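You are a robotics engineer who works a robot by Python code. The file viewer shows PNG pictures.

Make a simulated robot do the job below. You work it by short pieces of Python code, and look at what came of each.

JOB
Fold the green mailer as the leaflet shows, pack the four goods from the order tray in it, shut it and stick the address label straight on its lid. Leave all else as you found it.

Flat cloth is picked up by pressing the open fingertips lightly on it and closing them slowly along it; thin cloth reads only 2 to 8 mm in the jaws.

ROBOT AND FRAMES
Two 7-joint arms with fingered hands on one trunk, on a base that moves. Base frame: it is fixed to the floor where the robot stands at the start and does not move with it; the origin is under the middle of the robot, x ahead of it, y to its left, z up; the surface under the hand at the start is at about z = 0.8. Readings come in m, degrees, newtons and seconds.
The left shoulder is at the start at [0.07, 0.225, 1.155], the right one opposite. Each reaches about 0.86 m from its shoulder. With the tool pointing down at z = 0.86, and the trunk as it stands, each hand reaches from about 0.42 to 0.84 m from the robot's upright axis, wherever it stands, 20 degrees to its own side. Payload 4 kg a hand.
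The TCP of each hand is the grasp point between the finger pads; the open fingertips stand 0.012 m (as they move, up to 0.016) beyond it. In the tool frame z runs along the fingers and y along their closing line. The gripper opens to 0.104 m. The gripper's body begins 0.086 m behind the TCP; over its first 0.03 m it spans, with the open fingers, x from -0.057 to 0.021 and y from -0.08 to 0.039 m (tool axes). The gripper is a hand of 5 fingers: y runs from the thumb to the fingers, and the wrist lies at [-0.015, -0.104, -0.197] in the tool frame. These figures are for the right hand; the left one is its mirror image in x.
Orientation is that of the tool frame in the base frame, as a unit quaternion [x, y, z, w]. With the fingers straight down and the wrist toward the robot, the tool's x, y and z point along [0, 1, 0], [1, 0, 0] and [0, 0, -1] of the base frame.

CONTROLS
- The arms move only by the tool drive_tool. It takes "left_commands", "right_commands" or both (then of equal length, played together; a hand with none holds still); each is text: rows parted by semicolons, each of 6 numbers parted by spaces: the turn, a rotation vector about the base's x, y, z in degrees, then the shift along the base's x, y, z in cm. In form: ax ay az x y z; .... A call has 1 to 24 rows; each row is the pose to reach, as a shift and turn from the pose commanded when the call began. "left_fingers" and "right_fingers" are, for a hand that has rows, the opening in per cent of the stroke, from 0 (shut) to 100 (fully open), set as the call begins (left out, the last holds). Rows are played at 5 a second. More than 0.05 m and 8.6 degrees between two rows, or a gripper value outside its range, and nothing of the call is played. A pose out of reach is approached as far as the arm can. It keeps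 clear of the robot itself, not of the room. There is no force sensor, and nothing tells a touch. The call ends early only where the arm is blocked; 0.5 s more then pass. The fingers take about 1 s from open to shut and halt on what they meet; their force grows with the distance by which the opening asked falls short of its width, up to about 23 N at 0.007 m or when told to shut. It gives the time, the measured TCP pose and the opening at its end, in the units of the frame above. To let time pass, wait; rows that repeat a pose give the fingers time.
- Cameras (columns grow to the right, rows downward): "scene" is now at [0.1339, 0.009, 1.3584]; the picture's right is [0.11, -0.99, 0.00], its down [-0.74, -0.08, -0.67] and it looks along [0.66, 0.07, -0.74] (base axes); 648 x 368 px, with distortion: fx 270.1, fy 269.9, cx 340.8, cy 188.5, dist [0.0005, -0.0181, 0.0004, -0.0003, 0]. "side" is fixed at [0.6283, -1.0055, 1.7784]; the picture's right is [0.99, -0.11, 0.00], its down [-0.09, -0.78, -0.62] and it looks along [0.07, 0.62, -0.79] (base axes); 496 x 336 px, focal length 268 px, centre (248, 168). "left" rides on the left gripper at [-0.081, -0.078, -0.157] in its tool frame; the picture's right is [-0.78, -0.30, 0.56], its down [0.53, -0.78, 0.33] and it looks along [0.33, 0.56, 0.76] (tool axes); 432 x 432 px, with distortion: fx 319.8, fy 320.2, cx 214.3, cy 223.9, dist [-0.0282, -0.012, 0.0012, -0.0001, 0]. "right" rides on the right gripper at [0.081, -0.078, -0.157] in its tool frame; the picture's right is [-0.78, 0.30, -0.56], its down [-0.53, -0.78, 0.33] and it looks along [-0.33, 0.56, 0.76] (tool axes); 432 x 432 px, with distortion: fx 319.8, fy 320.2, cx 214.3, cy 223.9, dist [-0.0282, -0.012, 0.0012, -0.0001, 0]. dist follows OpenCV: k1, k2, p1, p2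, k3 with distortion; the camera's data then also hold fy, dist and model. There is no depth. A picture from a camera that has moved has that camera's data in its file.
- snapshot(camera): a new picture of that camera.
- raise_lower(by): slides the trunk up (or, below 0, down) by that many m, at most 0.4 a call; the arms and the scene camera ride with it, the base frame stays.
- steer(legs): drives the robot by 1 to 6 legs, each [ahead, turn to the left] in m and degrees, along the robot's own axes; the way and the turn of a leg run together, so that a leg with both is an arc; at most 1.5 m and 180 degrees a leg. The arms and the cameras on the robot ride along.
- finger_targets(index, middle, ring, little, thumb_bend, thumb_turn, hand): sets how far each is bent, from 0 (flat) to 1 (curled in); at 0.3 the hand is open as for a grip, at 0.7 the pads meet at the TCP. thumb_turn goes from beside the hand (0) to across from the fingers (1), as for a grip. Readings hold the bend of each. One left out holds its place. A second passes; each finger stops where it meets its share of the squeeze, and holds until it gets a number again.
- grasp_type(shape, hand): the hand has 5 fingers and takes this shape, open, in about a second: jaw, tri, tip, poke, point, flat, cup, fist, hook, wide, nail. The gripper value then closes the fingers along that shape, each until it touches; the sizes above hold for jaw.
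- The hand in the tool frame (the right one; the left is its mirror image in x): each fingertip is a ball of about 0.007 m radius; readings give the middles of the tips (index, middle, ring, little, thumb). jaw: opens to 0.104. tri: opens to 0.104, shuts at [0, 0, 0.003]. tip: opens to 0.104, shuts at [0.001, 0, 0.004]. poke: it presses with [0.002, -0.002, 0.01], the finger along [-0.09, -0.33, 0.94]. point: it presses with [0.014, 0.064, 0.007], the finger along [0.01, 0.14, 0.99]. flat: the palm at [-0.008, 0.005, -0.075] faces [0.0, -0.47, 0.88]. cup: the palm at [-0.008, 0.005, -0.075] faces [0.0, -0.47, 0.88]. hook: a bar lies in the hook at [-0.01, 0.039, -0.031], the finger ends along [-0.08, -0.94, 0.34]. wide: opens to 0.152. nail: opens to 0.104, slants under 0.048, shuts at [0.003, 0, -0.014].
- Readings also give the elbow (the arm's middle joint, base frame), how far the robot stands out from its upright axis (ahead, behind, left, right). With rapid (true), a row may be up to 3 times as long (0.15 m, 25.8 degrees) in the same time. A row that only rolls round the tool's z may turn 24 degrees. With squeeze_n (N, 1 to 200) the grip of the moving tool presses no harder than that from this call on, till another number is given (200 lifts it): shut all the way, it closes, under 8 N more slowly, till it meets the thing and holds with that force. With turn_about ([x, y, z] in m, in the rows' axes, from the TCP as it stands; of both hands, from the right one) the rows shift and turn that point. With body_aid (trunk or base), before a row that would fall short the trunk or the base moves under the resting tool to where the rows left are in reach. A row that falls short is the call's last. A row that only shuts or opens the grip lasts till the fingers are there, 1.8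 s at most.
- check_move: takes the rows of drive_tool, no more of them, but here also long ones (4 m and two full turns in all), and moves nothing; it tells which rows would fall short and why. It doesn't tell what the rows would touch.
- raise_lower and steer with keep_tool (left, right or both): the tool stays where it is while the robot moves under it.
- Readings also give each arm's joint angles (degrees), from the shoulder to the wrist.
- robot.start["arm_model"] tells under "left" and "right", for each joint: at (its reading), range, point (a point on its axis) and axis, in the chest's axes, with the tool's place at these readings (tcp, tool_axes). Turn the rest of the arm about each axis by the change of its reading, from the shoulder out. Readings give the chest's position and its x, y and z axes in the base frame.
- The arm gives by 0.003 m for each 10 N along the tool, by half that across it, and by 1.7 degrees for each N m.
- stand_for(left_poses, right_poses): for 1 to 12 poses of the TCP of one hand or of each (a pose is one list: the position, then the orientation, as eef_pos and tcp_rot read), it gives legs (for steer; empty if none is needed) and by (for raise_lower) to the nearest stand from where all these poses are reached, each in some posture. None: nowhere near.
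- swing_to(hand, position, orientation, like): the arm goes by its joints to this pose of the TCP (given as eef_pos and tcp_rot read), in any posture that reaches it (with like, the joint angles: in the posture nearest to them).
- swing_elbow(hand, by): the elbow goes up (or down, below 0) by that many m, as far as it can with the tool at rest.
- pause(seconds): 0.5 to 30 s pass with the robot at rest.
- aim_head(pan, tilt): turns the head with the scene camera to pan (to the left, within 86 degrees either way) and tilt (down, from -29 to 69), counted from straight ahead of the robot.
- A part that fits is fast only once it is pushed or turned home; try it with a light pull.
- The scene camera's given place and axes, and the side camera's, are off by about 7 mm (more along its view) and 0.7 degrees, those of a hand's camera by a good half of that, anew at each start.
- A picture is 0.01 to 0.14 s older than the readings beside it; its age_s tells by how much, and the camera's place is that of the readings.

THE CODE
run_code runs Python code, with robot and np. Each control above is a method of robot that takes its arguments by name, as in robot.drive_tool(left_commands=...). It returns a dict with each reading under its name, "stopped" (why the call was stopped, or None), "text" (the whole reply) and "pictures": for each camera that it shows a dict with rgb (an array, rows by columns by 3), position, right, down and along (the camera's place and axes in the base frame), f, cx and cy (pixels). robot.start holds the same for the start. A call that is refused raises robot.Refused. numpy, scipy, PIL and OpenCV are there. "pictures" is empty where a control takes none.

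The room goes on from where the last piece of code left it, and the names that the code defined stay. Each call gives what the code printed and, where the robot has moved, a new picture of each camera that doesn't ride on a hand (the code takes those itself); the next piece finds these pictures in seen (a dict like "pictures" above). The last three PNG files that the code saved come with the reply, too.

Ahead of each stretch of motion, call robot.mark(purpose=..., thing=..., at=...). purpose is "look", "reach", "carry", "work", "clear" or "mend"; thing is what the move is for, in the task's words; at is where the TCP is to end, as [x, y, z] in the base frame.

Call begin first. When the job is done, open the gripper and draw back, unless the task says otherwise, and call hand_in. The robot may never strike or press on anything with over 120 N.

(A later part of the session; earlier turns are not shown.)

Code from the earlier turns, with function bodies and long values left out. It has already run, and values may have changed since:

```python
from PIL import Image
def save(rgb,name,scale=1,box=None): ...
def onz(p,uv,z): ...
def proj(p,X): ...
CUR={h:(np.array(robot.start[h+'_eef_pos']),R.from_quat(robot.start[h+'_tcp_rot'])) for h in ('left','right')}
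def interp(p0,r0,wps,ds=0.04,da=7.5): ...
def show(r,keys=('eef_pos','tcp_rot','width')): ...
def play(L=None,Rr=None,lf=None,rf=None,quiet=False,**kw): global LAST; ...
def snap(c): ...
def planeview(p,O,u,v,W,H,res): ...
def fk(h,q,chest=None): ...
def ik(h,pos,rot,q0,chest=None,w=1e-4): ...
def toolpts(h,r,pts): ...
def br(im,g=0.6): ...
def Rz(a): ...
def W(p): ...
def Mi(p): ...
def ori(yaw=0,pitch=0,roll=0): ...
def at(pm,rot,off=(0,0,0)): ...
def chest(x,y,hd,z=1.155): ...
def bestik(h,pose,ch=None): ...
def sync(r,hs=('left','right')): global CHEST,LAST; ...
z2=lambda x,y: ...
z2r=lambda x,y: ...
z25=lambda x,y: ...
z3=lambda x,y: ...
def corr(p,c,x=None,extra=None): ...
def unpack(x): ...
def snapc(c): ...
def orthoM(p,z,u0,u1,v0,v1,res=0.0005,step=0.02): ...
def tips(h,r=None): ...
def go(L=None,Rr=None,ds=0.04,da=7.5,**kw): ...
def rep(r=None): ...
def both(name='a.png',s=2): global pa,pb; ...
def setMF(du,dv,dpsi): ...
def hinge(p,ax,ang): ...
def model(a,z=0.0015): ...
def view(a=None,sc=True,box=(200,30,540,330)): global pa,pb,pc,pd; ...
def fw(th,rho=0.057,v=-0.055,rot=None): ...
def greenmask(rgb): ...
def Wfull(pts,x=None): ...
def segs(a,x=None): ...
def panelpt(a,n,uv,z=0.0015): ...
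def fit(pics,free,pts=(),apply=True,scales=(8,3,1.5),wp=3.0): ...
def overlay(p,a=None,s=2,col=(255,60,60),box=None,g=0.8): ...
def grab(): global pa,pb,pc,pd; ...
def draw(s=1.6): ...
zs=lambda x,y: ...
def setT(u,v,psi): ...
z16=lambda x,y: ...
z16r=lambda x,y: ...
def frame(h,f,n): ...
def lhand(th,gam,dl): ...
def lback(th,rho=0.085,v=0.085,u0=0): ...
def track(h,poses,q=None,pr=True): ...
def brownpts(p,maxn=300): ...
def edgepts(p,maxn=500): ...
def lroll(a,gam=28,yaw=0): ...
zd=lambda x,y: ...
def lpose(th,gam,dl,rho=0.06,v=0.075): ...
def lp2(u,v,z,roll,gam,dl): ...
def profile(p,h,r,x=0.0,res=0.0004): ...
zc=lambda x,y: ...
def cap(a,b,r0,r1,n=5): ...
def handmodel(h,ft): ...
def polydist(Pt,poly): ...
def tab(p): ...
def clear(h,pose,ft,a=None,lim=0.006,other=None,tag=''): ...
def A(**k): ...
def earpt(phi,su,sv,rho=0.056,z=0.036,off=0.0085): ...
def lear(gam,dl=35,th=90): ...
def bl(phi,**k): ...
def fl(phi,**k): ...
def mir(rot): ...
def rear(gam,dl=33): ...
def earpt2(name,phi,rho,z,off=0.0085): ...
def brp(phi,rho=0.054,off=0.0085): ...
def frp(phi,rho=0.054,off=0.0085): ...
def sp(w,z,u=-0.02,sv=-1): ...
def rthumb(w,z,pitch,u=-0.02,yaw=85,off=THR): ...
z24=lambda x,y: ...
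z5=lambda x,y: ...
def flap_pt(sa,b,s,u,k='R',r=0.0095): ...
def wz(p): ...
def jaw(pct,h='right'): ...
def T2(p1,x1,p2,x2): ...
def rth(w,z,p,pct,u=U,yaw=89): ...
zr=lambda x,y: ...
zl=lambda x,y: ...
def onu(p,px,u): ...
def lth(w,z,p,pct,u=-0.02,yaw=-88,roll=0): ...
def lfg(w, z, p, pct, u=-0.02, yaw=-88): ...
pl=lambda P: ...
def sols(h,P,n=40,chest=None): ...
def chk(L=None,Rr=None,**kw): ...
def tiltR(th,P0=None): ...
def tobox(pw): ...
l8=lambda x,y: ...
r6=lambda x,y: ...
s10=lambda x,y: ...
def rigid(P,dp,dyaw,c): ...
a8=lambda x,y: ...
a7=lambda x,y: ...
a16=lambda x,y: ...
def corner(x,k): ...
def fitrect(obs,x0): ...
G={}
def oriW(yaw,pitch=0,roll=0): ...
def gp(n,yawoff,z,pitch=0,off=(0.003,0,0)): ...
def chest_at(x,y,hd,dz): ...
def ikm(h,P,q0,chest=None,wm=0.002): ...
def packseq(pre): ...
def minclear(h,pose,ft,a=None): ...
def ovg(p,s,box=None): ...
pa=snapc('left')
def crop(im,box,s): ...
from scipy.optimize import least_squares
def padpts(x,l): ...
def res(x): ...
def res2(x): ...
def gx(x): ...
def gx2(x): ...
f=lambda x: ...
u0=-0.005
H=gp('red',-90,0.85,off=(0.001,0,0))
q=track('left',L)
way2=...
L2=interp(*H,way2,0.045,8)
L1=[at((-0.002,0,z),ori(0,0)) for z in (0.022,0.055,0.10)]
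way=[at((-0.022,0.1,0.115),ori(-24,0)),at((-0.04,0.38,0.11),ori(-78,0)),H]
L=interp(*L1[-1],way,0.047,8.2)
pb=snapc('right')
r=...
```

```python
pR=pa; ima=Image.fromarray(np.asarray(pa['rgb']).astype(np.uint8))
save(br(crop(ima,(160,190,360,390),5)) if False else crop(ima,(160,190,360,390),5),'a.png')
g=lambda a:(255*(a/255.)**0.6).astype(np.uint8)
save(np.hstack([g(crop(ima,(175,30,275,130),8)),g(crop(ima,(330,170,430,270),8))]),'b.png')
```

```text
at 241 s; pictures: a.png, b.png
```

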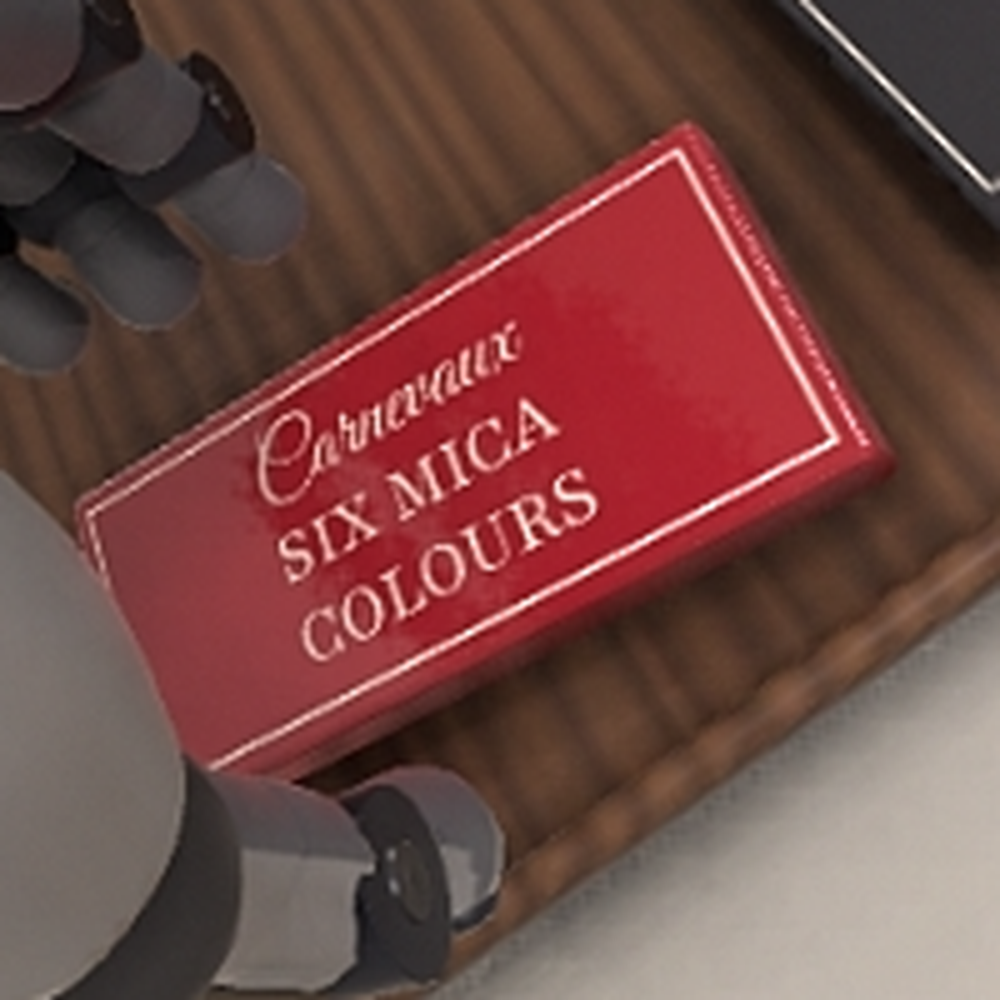

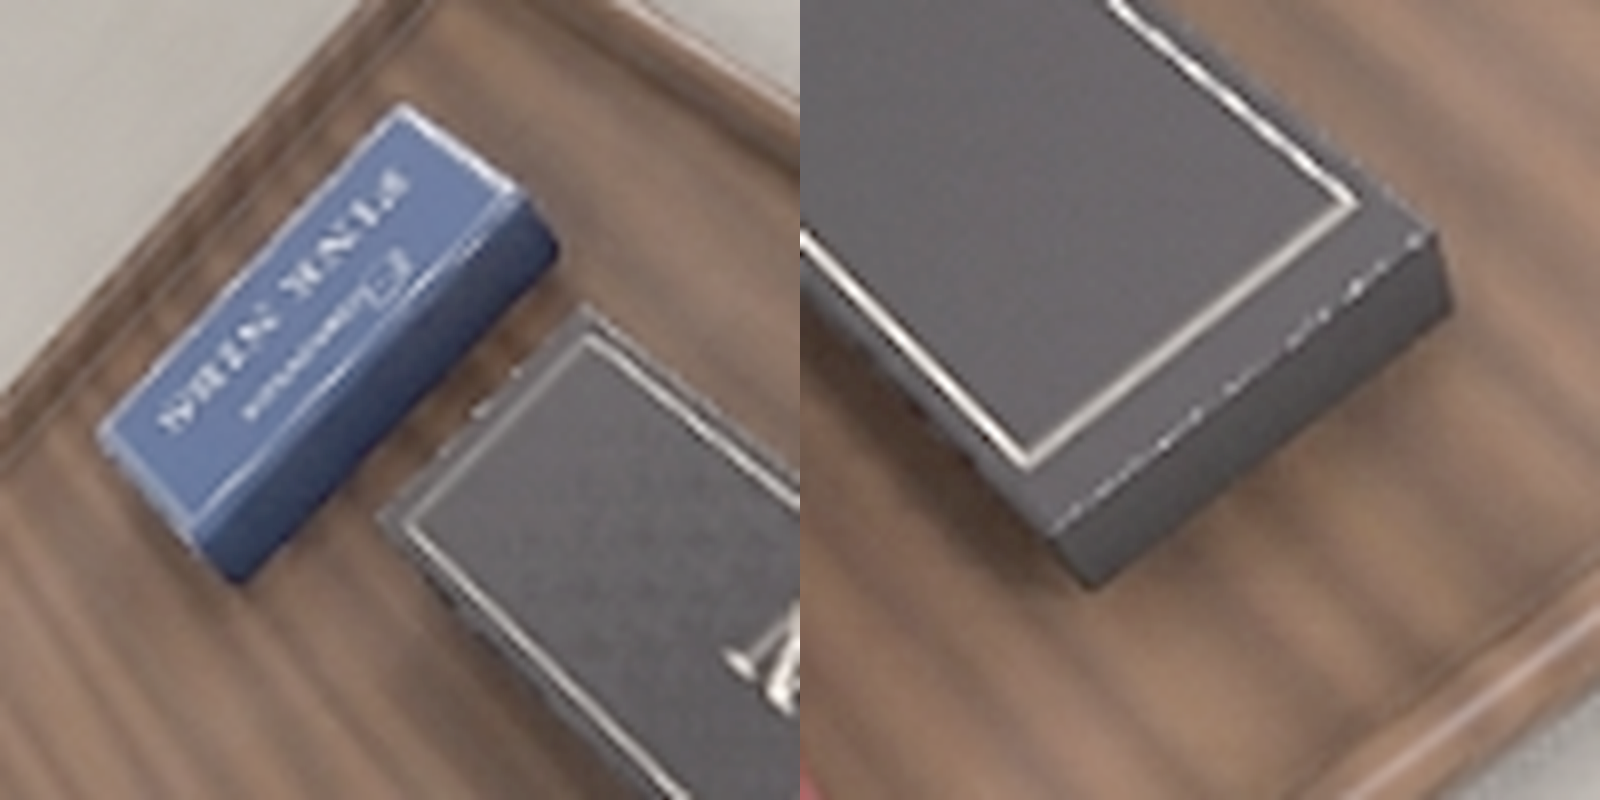

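```python
FLOOR=0.8075
def fitg(name,ob,lines=()):
    def gg(x): return np.array([x[0],x[1],x[2],x[3],x[4],FLOOR+x[5],x[5]])
    def f(x):
        o=[proj(p,corner(gg(x),k))[0]+0.5-np.array(px) for p,k,px in ob]
        return np.concatenate(o+[[(x[5]-0.012)*50]])
    g0=G[name]; s=least_squares(f,[g0[0],g0[1],g0[2],g0[3],g0[4],0.012],x_scale=[.01,.01,1,.01,.01,.01]); print(name,s.x.round(4),s.fun.round(1)); return gg(s.x)
c5=lambda x,y:(160+x/5,190+y/5); c8=lambda x,y:(175+x/8,30+y/8); d8=lambda x,y:(330+(x-800)/8,170+y/8)
red=fitg('red',[(pR,'NR',c5(686,119)),(pR,'FR',c5(72,501)),(pR,'NL',c5(868,447)),(pR,'bNL',c5(897,470))])
nib=fitg('nib',[(pR,'NR',c8(403,100)),(pR,'FR',c8(96,435)),(pR,'NL',c8(527,195)),(pR,'FL',c8(195,540)),(pR,'bNL',c8(563,252)),(pR,'bFL',c8(238,590))])
pen=fitg('pen',[(pR,'NR',c8(583,305)),(pR,'FR',c8(375,517)),(pR,'NL',d8(1435,232)),(pR,'FL',d8(1050,535)),(pR,'bNL',d8(1455,312)),(pR,'bFL',d8(1092,592))])
print(G)
print(onz(pR,c5(700,735),FLOOR),onz(pR,c5(520,860),FLOOR),onz(pR,c5(730,770),0.811))
```

```text
red [ 0.5299  0.4928 -5.9846  0.1076  0.0479  0.013 ] [-0.   0.1 -0.  -0.  -0.1  0.2  0.1 -0.2  0.1]
nib [0.4579 0.2863 3.9676 0.055  0.0325 0.0094] [ 0.   0.2  0.1 -0.3 -0.3 -0.1 -0.1  0.4  0.2 -0.2  0.1 -0.  -0.1]
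pen [0.4434 0.4211 4.02   0.0314 0.1794 0.0146] [ 0.  -0.2  0.1  0.1 -0.1 -0.1  0.2  0.1 -0.2 -0.2  0.1  0.2  0.1]
{'red': array([ 0.5328,  0.4994, -5.6756,  0.1098,  0.0496,  0.818 ,  0.011 ]), 'pen': array([0.4443, 0.4237, 3.7722, 0.0318, 0.1808, 0.8227, 0.0109]), 'nib': array([0.4582, 0.2883, 4.0974, 0.0544, 0.0313, 0.8202, 0.0105]), 'tray': array([0.5269, 0.3946, 3.8548, 0.2585, 0.3025, 0.8113, 0.012 ])}
[0.5161 0.5363 0.8075] [0.5444 0.5378 0.8075] [0.5139 0.5421 0.811 ]
at 241 s; pictures: none, as the robot has not moved
```

```python
G['red'],G['nib'],G['pen']=red,nib,pen
of=(0.002,-0.0012,0)
P=gp('red',-90,0.8198,off=of)
r=play([gp('red',-90,z,off=of) for z in (0.844,0.836,0.827)]+[P],lf=38,squeeze_n=10)
print(r['left_bend'],toolpts('left',r,r['left_fingertips']).round(4))
pa=snapc('left'); A1=crop(Image.fromarray(np.asarray(pa['rgb']).astype(np.uint8)),(0,0,432,432),2)
if r['left_eef_pos'][2]-P[0][2]<0.003:
    r=robot.finger_targets(index=0.7,middle=0.7,thumb_bend=0.7,hand='left'); LAST=r
    print(r['left_eef_pos'],r['left_width'],r['left_bend'],np.round(r['left_fingertips'],4))
pa=snapc('left'); p0=pa
save(np.hstack([A1,crop(Image.fromarray(np.asarray(pa['rgb']).astype(np.uint8)),(0,0,432,432),2)]),'a.png')
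```

```text
t 242.0 stopped None
  left [0.5274 0.4928 0.8202] err mm [-0.4  1.   0.4] deg [ 0.1 -0.  -0.1] w 0.0584 q [35.0, 81.9, -74.8, 56.2, 143.0, -74.3, -130.3]
  right [ 0.5192 -0.4064  0.9616] err mm [ 0.  -1.2  0.5] deg [-0.1 -0.   0.2] w 0.1013 q [53.9, 51.2, -49.6, 78.9, 106.3, -85.4, -76.0]
[0.47, 0.48, 0.48, 0.48, 0.48, 1.0] [[0.5175 0.4579 0.8159]
 [0.5343 0.4553 0.8164]
 [0.551  0.4533 0.8203]
 [0.5652 0.4504 0.8337]
 [0.5307 0.5298 0.8176]]
[0.5276, 0.4941, 0.8225] 0.0468 [0.46, 0.46, 0.48, 0.48, 0.62, 1.0] [[-0.0085  0.0353  0.0071]
 [ 0.0136  0.0359  0.0088]
 [ 0.0276  0.0368 -0.0002]
 [ 0.0421  0.0381 -0.0136]
 [ 0.0019 -0.0259  0.0047]]
at 243 s; pictures: scene, side, a.png
```

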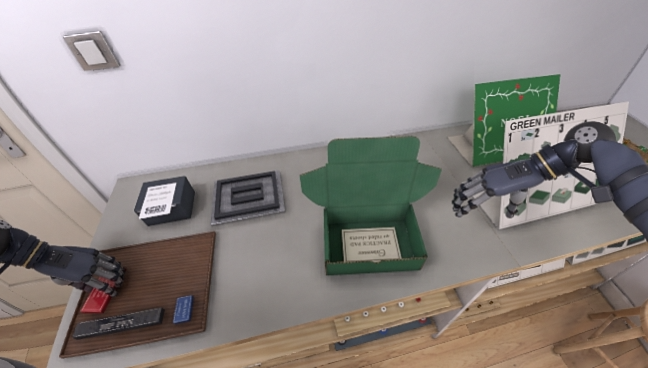

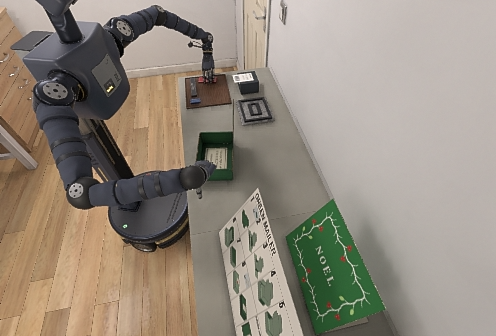

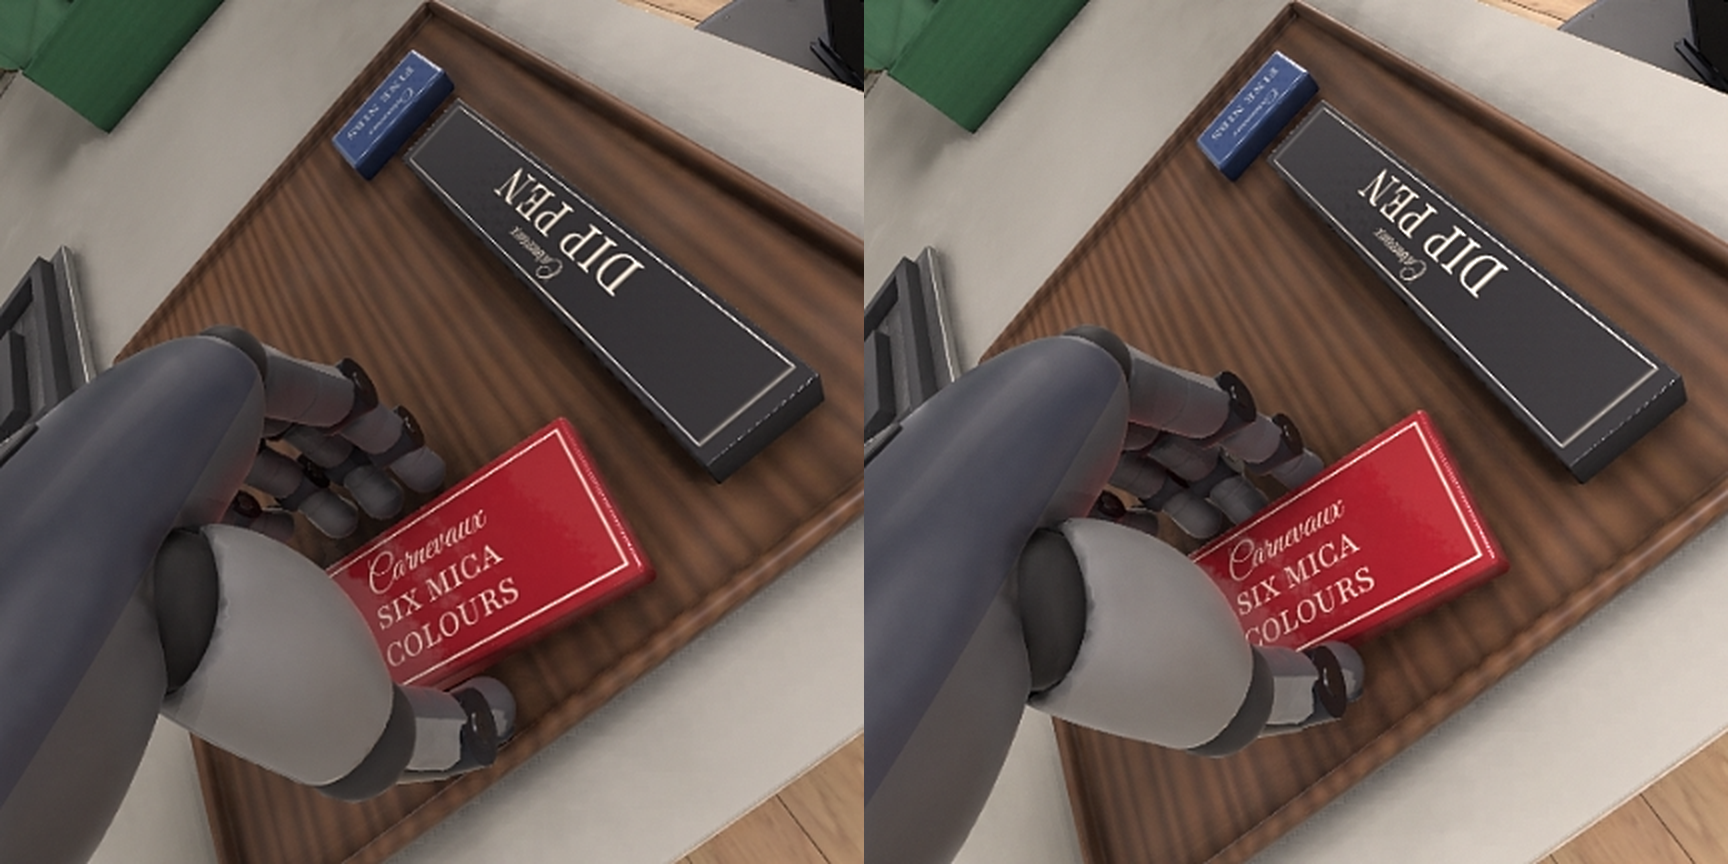

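```python
PL=at((0.002,0.043,0.0255),ori(-90,0))
robot.mark(purpose='carry',thing='red box of the order',at=PL[0].tolist())
r=play([gp('red',-90,z,off=of) for z in (0.828,0.842,0.865)])
print(r['left_width'],r['left_bend'],np.round(r['left_fingertips'],4))
pa=snapc('left')
I=lambda p:Image.fromarray(np.asarray(p['rgb']).astype(np.uint8))
save(np.hstack([crop(I(p),(0,0,432,432),2) for p in (p0,pa)]),'a.png')
```

```text
t 244.2 stopped None
  left [0.5282 0.492  0.8635] err mm [ 0.4  0.2 -1.5] deg [ 0.1 -0.  -0.1] w 0.0465 q [36.7, 87.4, -72.5, 62.7, 141.3, -75.9, -126.1]
  right [ 0.5192 -0.4065  0.9621] err mm [ 0.  -1.3  1. ] deg [ 0.  -0.1  0. ] w 0.1013 q [53.9, 51.2, -49.6, 78.9, 106.3, -85.5, -76.0]
0.0465 [0.45, 0.45, 0.48, 0.48, 0.62, 1.0] [[-0.0094  0.0363  0.007 ]
 [ 0.0131  0.0366  0.0075]
 [ 0.0276  0.0368 -0.0002]
 [ 0.0421  0.0381 -0.0136]
 [ 0.0025 -0.0252  0.0046]]
at 244 s; pictures: scene, side, a.png
```

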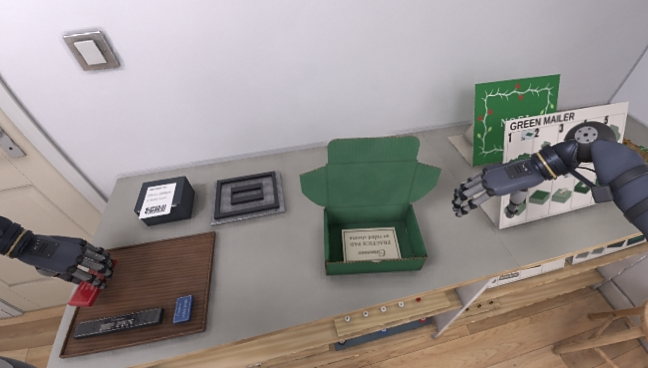

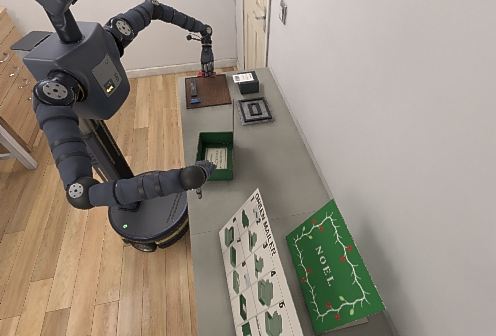

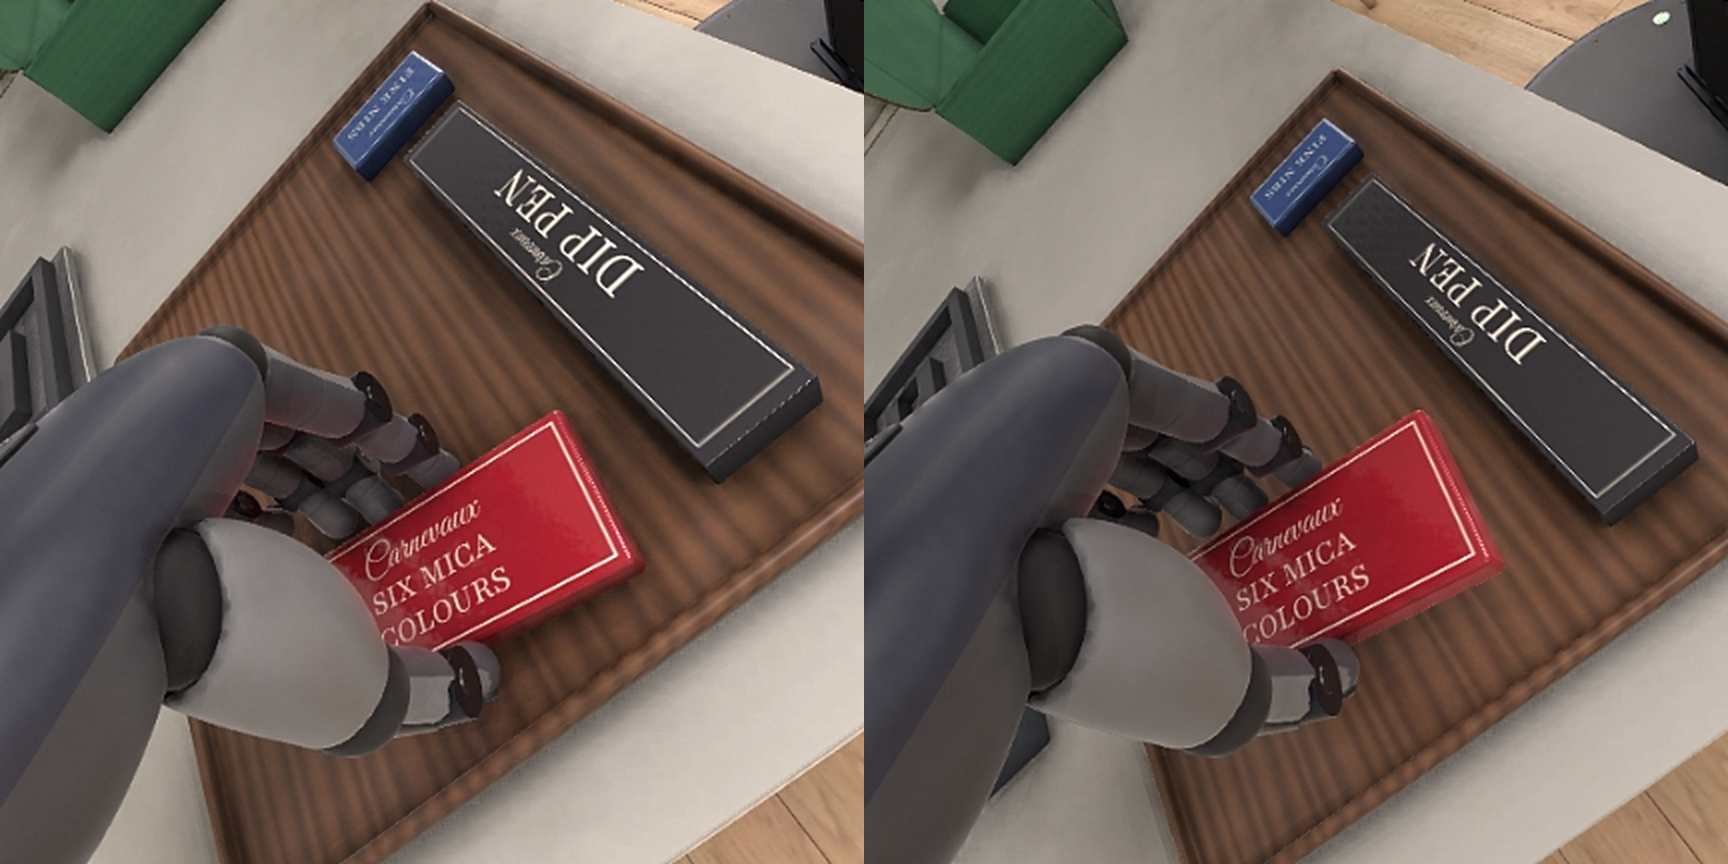

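```python
way2=[at((-0.035,0.5,0.095),ori(-90,0)),at((-0.015,0.25,0.12),ori(-90,0)),at((-0.003,0.075,0.12),ori(-90,0)),at((0.001,0.045,0.10),ori(-90,0)),at((0.002,0.043,0.05),ori(-90,0))]
L=interp(*CUR['left'],way2,0.04,7); print(len(L))
for i,p in enumerate(L[-8:]): clear('left',p,np.array(r['left_fingertips']),lim=0.008,tag=str(i))
r=play(L); rep(r)
grab(); draw()
```

```text
20
0 
1 
2 
3 
4 
5 
6 
7 
t 248.8 stopped None
  left [ 0.5693 -0.1238  0.8505] err mm [ 1.7 -1.5  0.5] deg [-0.1 -0.1 -0. ] w 0.046 q [58.0, 28.7, -78.7, 87.7, 80.2, -50.8, -30.6]
  right [ 0.5192 -0.4068  0.9619] err mm [ 0.  -1.6  0.8] deg [ 0.  -0.3  0.1] w 0.1013 q [54.1, 51.3, -49.5, 79.1, 106.4, -85.6, -75.8]
left tips M [[-5.5, 5.4, 43.5], [17.0, 5.1, 43.1], [6.4, 66.1, 46.0]] tool [[-9.4, 36.3, 7.0], [13.1, 36.6, 7.5], [2.5, -24.4, 4.5]] [0.45, 0.45, 0.48, 0.48, 0.62, 1.0]
right tips M [[-22.0, -186.9, 162.8], [-4.5, -185.7, 162.4], [-24.0, -302.6, 155.4]] tool [[5.6, 57.5, 3.1], [-11.7, 59.8, 3.8], [-0.1, -58.4, 2.4]] [0.31, 0.3, 0.3, 0.3, 0.3, 0.97]
at 249 s; pictures: scene, side, a.png, b.png
```

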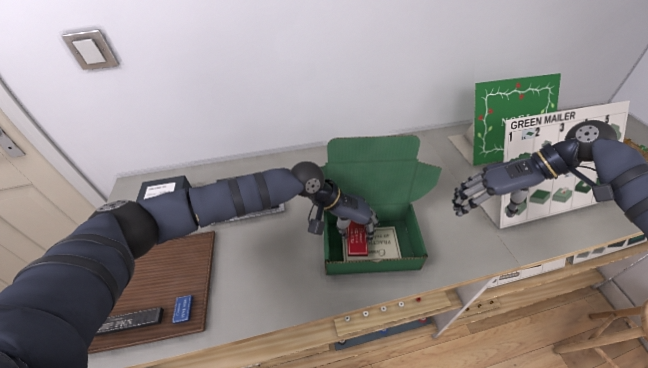

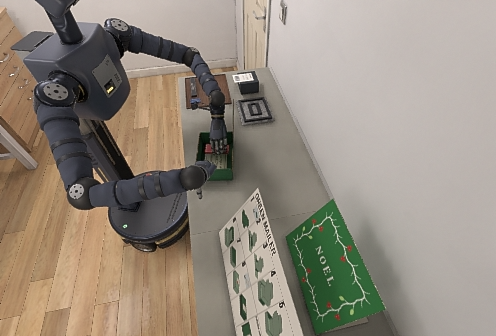

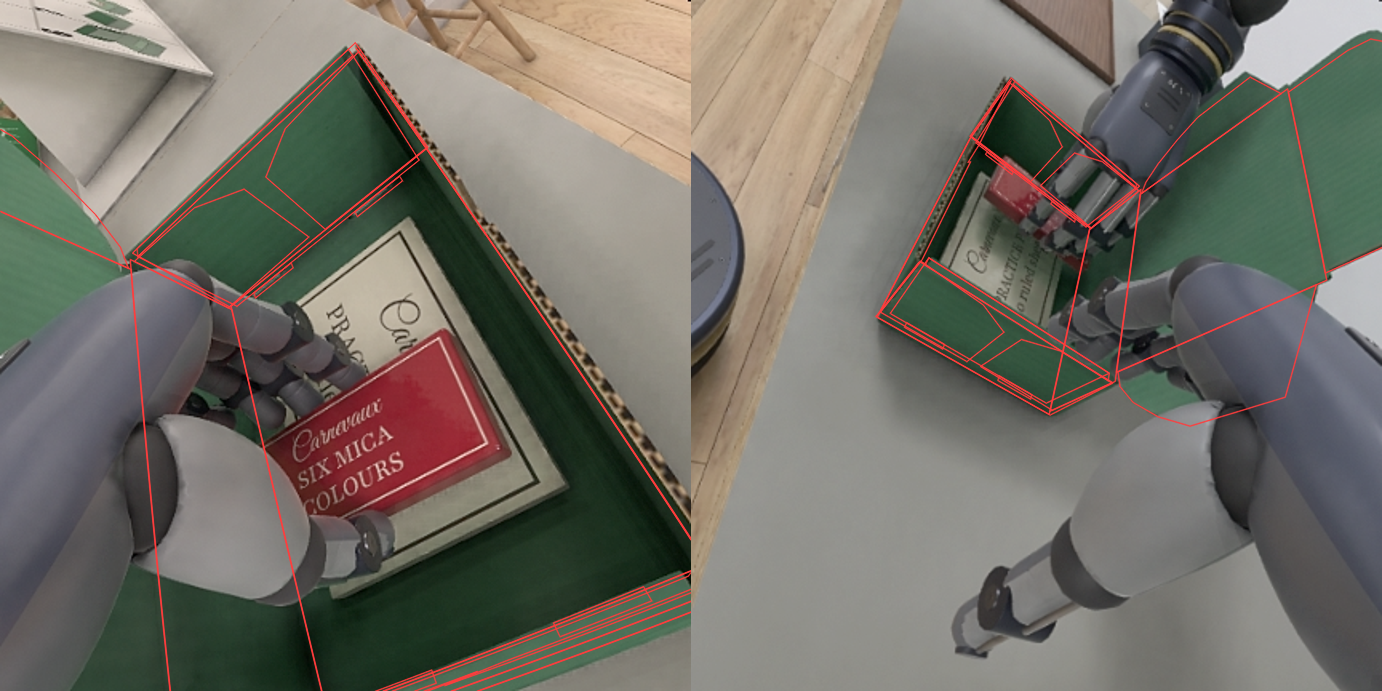

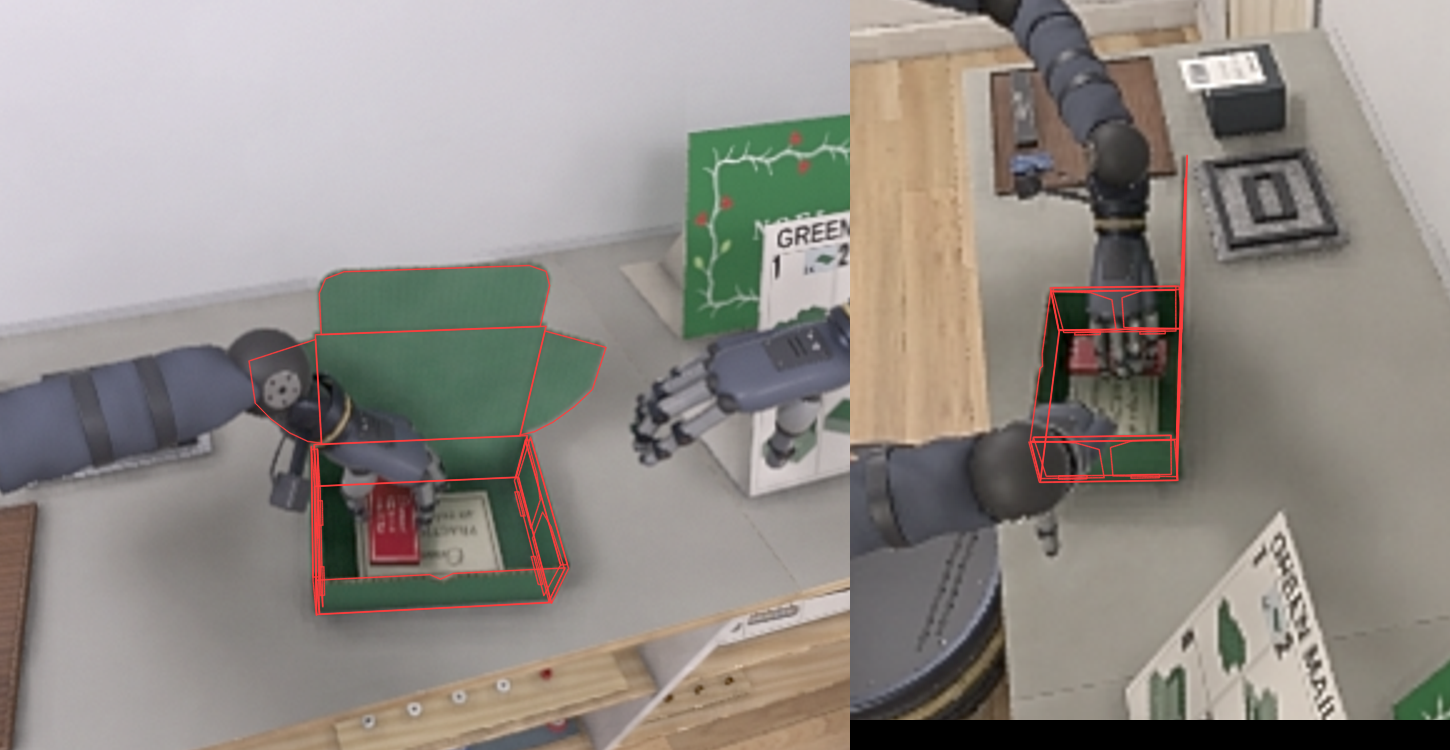

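```python
PL=at((0.002,0.043,0.0265),ori(-90,0))
r=play([at((0.002,0.043,0.035),ori(-90,0)),PL])
robot.mark(purpose='clear',thing='red box of the order',at=at((0,0.047,0.10),ori(-90,0))[0].tolist())
r=play([PL],lf=43); rep(r)
if r['left_width']>0.056:
    r=play([at((0.002,0.043,0.05),ori(-90,0)),at((0.0,0.048,0.095),ori(-90,0))])
    ofn=(0.002,0,0)
    robot.mark(purpose='reach',thing='nib box',at=gp('nib',-90,0.82)[0].tolist())
    r=go([at((-0.012,0.09,0.112),ori(-90,0)),at((-0.06,0.27,0.105),ori(-86,0)),gp('nib',-90,0.852,off=ofn)],ds=0.047,lf=31)
    grab()
    save(np.hstack([ovg(pa,2),overlay(pb,s=2)]),'a.png')
```

```text
t 249.7 stopped None
  left [ 0.5677 -0.1239  0.8273] err mm [ 0.1 -1.6  0.8] deg [-0.2 -0.2 -0. ] w 0.0465 q [56.8, 28.1, -80.3, 85.3, 80.6, -48.1, -32.7]
  right [ 0.519  -0.4064  0.9623] err mm [-0.2 -1.2  1.2] deg [ 0.  -0.3  0.1] w 0.1013 q [54.2, 51.3, -49.5, 79.1, 106.4, -85.7, -75.7]
t 251.0 stopped None
  left [ 0.5688 -0.1229  0.8257] err mm [ 1.2 -0.6 -0.8] deg [-0.  -0.1  0.1] w 0.0744 q [56.7, 28.1, -80.3, 85.2, 80.5, -48.2, -32.6]
  right [ 0.5193 -0.4066  0.962 ] err mm [ 0.1 -1.4  0.9] deg [-0.1 -0.2  0. ] w 0.1013 q [54.2, 51.3, -49.5, 79.1, 106.4, -85.7, -75.7]
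left tips M [[-3.1, -11.8, 21.3], [13.6, 1.6, 22.2], [4.1, 84.0, 23.1]] tool [[-6.5, 54.4, 4.4], [10.3, 41.0, 3.5], [0.9, -41.4, 2.6]] [0.33, 0.44, 0.44, 0.46, 0.44, 1.0]
right tips M [[-21.8, -186.6, 162.8], [-4.3, -185.5, 162.4], [-24.1, -302.4, 155.6]] tool [[5.6, 57.5, 3.1], [-11.7, 59.8, 3.8], [-0.1, -58.4, 2.4]] [0.31, 0.3, 0.3, 0.3, 0.3, 0.97]
t 251.9 stopped None
  left [ 0.5648 -0.1164  0.8946] err mm [-1.2  0.8 -0.4] deg [-0.  -0.2  0.2] w 0.0665 q [61.7, 31.4, -77.6, 93.7, 81.1, -54.2, -26.1]
  right [ 0.519  -0.4064  0.9621] err mm [-0.2 -1.2  1. ] deg [-0.1 -0.2  0. ] w 0.1013 q [54.2, 51.3, -49.5, 79.1, 106.4, -85.7, -75.7]
t 254.4 stopped None
  left [0.4543 0.2849 0.852 ] err mm [-1.6 -1.2  0. ] deg [-0.1 -0.2  0.2] w 0.0467 q [35.0, 96.3, -79.4, 113.4, 129.4, -33.3, -91.3]
  right [ 0.519  -0.4062  0.9622] err mm [-0.2 -1.   1.1] deg [-0.  -0.4  0. ] w 0.1013 q [54.1, 51.2, -49.5, 79.0, 106.4, -85.6, -75.8]
at 254 s; pictures: scene, side, a.png
```

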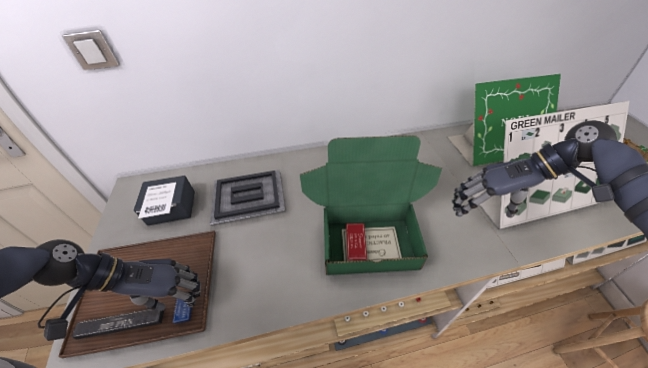

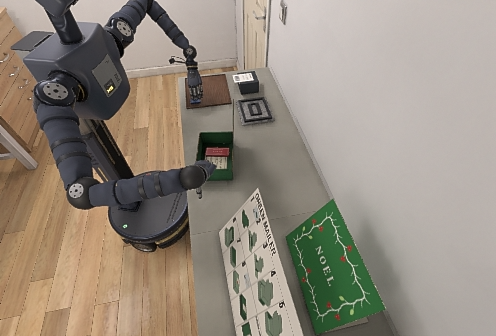

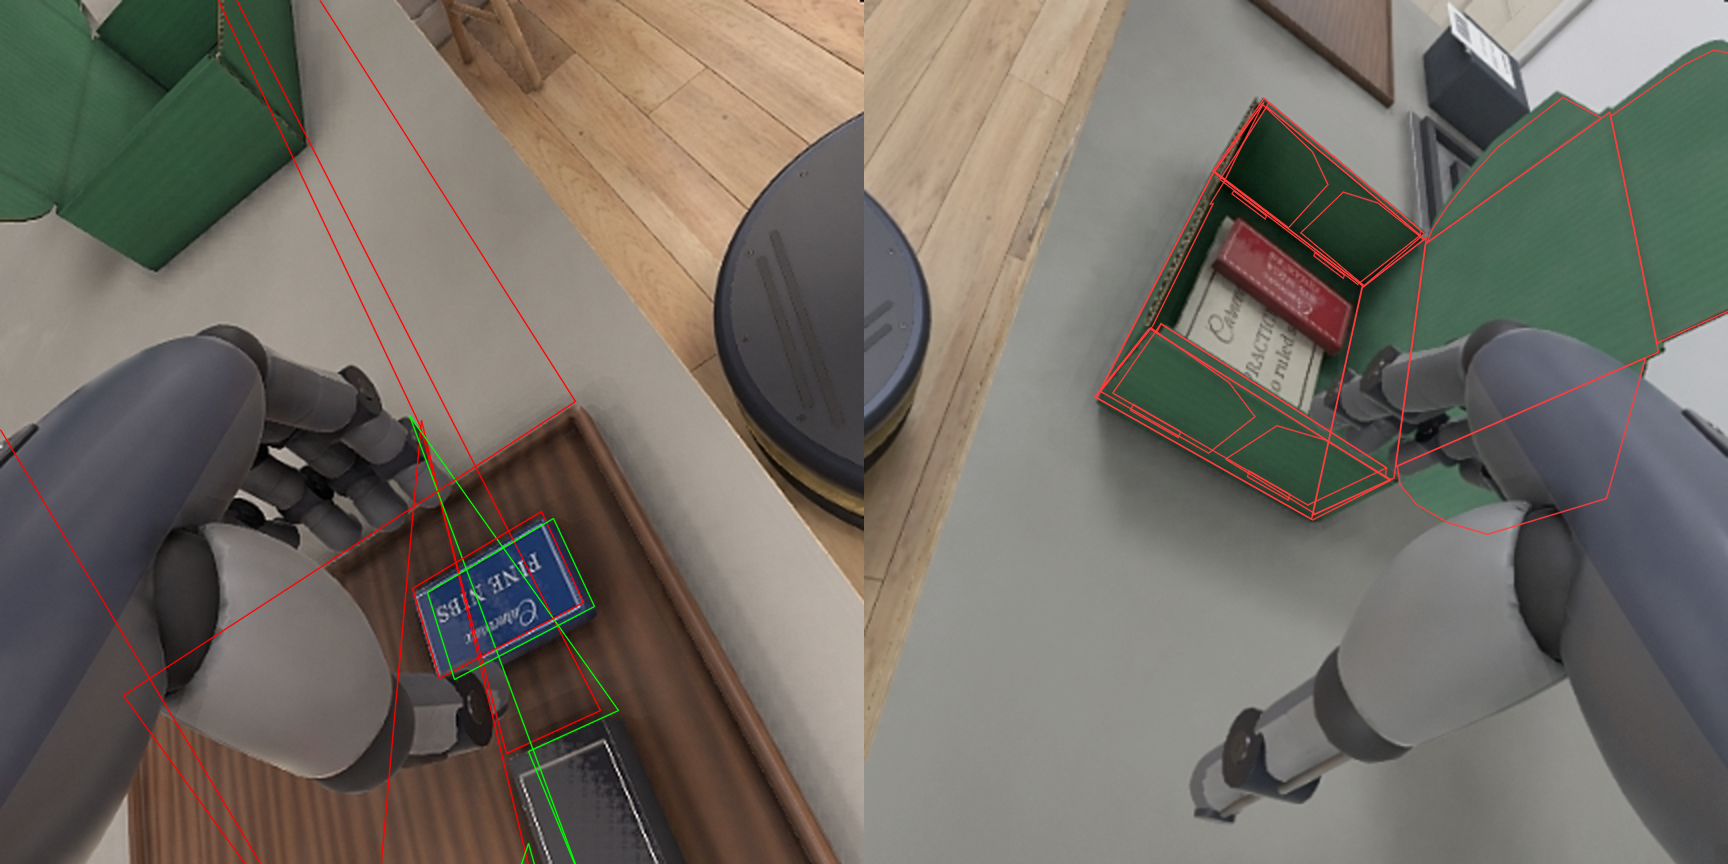

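```python
G.pop('red'); G['nib'][1]+=0.0015; G['nib'][0]+=0.0005
P=gp('nib',-90,0.819,off=ofn)
r=play([gp('nib',-90,0.832,off=ofn),P],squeeze_n=8)
print(toolpts('left',r,r['left_fingertips']).round(4))
r=robot.finger_targets(index=0.75,middle=0.75,thumb_bend=0.75,hand='left'); LAST=r
print(r['left_eef_pos'],r['left_width'],r['left_bend'],np.round(r['left_fingertips'],4))
p0=snapc('left')
PL=at((0.0,-0.042,0.025),ori(-90,0))
if 0.025<r['left_width']<0.037:
    robot.mark(purpose='carry',thing='nib box',at=PL[0].tolist())
    r=play([gp('nib',-90,z,off=ofn) for z in (0.827,0.841,0.862)])
    print(r['left_width'],r['left_bend'],np.round(r['left_fingertips'],4))
pa=snapc('left')
save(np.hstack([crop(I(p),(100,160,340,400),3.6) for p in (p0,pa)]),'a.png')
```

```text
t 255.1 stopped None
  left [0.4573 0.286  0.8184] err mm [ 0.9 -1.6 -0.6] deg [0. 0. 0.] w 0.0468 q [33.5, 92.2, -81.3, 109.0, 131.0, -31.4, -95.3]
  right [ 0.5196 -0.4063  0.9619] err mm [ 0.4 -1.1  0.8] deg [ 0.  -0.1  0. ] w 0.1013 q [54.1, 51.2, -49.5, 79.1, 106.3, -85.6, -75.8]
[[0.4534 0.2554 0.8146]
 [0.4703 0.2555 0.8139]
 [0.4861 0.2565 0.8183]
 [0.5008 0.256  0.8304]
 [0.4544 0.3167 0.8152]]
[0.4568, 0.2868, 0.8186] 0.0309 [0.56, 0.57, 0.52, 0.52, 0.63, 1.0] [[-0.007   0.0254  0.0034]
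 [ 0.0122  0.0246  0.0026]
 [ 0.0267  0.0314  0.0001]
 [ 0.0413  0.033  -0.012 ]
 [ 0.0006 -0.0186  0.0046]]
t 257.5 stopped None
  left [0.4568 0.2866 0.8625] err mm [ 0.4 -1.   0.5] deg [ 0.1 -0.1 -0.1] w 0.0308 q [41.8, 97.6, -83.9, 114.3, 127.9, -35.5, -89.2]
  right [ 0.519  -0.4065  0.9622] err mm [-0.2 -1.3  1.1] deg [-0.1 -0.1  0.2] w 0.1013 q [54.1, 51.2, -49.5, 79.0, 106.3, -85.6, -75.8]
0.0308 [0.55, 0.57, 0.52, 0.52, 0.63, 1.0] [[-0.007   0.0254  0.0034]
 [ 0.0122  0.0246  0.0026]
 [ 0.0267  0.0314  0.0001]
 [ 0.0413  0.033  -0.012 ]
 [ 0.0006 -0.0186  0.0046]]
at 257 s; pictures: scene, side, a.png
```

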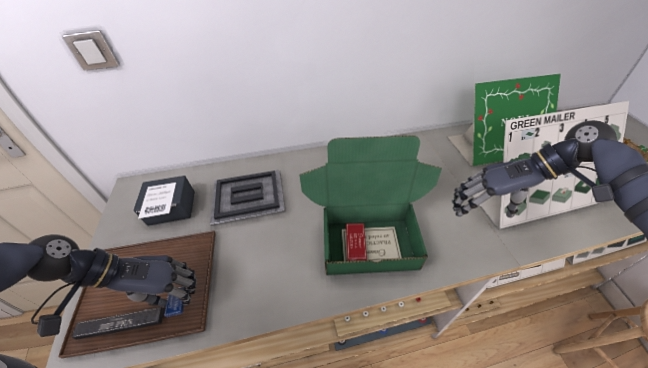

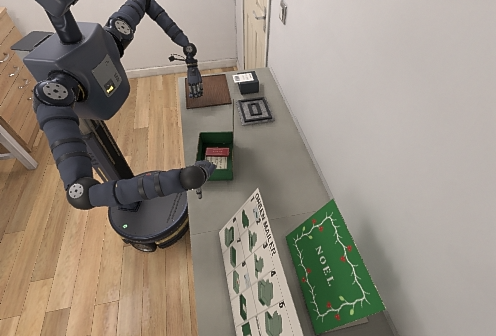

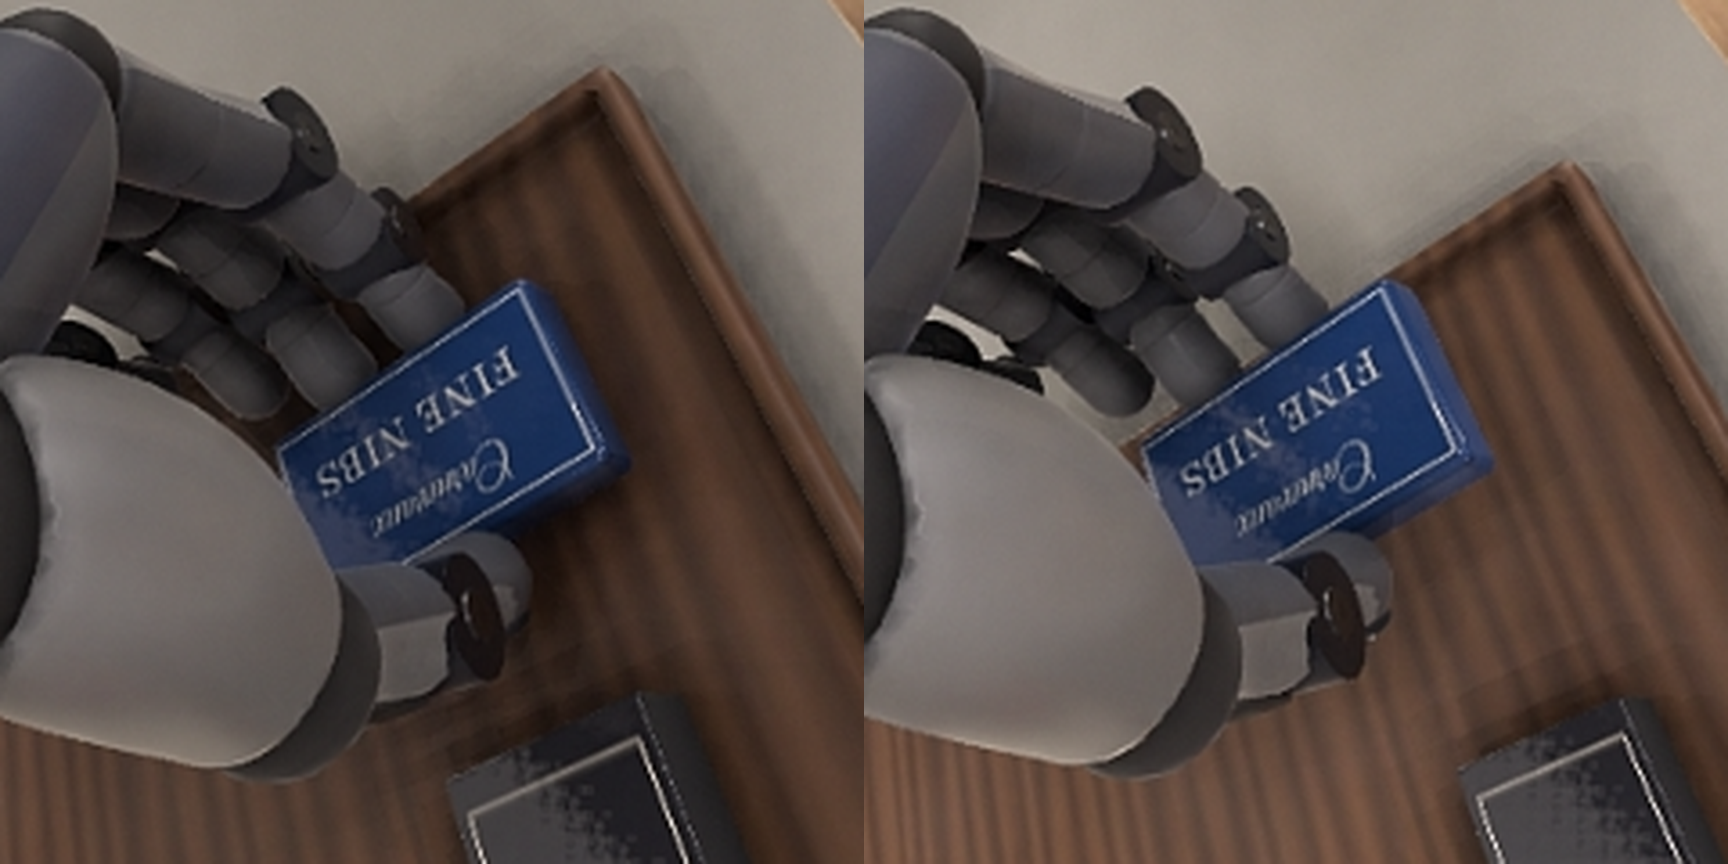

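```python
PL=at((0.0,-0.04,0.0228),ori(-90,0))
way2=[at((-0.085,0.32,0.09),ori(-86,0)),at((-0.03,0.18,0.113),ori(-90,0)),at((-0.005,0.0,0.112),ori(-90,0)),at((0.0,-0.036,0.085),ori(-90,0)),at((0.0,-0.04,0.05),ori(-90,0))]
L=interp(*CUR['left'],way2,0.042,7)+[at((0.0,-0.04,0.032),ori(-90,0)),PL]; print(len(L))
q=track('left',L[-8:],pr=False)
for i,p in enumerate(L[-9:]): clear('left',p,np.array(r['left_fingertips']),lim=0.008,other=(CUR['right'],jaw(100)),tag=str(i))
r=play(L); rep(r)
grab(); draw()
```

```text
18
0 
1 
2 
3 
4 
5 
6 
7 
8 base/thT 7
t 261.5 stopped None
  left [ 0.5599 -0.2045  0.8235] err mm [1.9 0.3 0.7] deg [ 0.2 -0.4  0.1] w 0.0308 q [57.4, 14.6, -80.5, 74.5, 76.4, -48.5, -29.1]
  right [ 0.5189 -0.4064  0.9621] err mm [-0.3 -1.2  1. ] deg [-0.1 -0.1  0.2] w 0.1013 q [54.1, 51.2, -49.5, 79.0, 106.3, -85.6, -75.9]
left tips M [[-5.1, -64.9, 20.0], [14.1, -64.1, 20.9], [2.5, -20.9, 19.0]] tool [[-7.0, 25.4, 3.4], [12.2, 24.6, 2.6], [0.6, -18.6, 4.6]] [0.55, 0.57, 0.52, 0.52, 0.63, 1.0]
right tips M [[-22.3, -186.5, 162.9], [-4.9, -185.3, 162.4], [-24.4, -302.3, 155.7]] tool [[5.6, 57.5, 3.1], [-11.7, 59.8, 3.8], [-0.1, -58.4, 2.4]] [0.31, 0.3, 0.3, 0.3, 0.3, 0.97]
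at 261 s; pictures: scene, side, a.png, b.png
```

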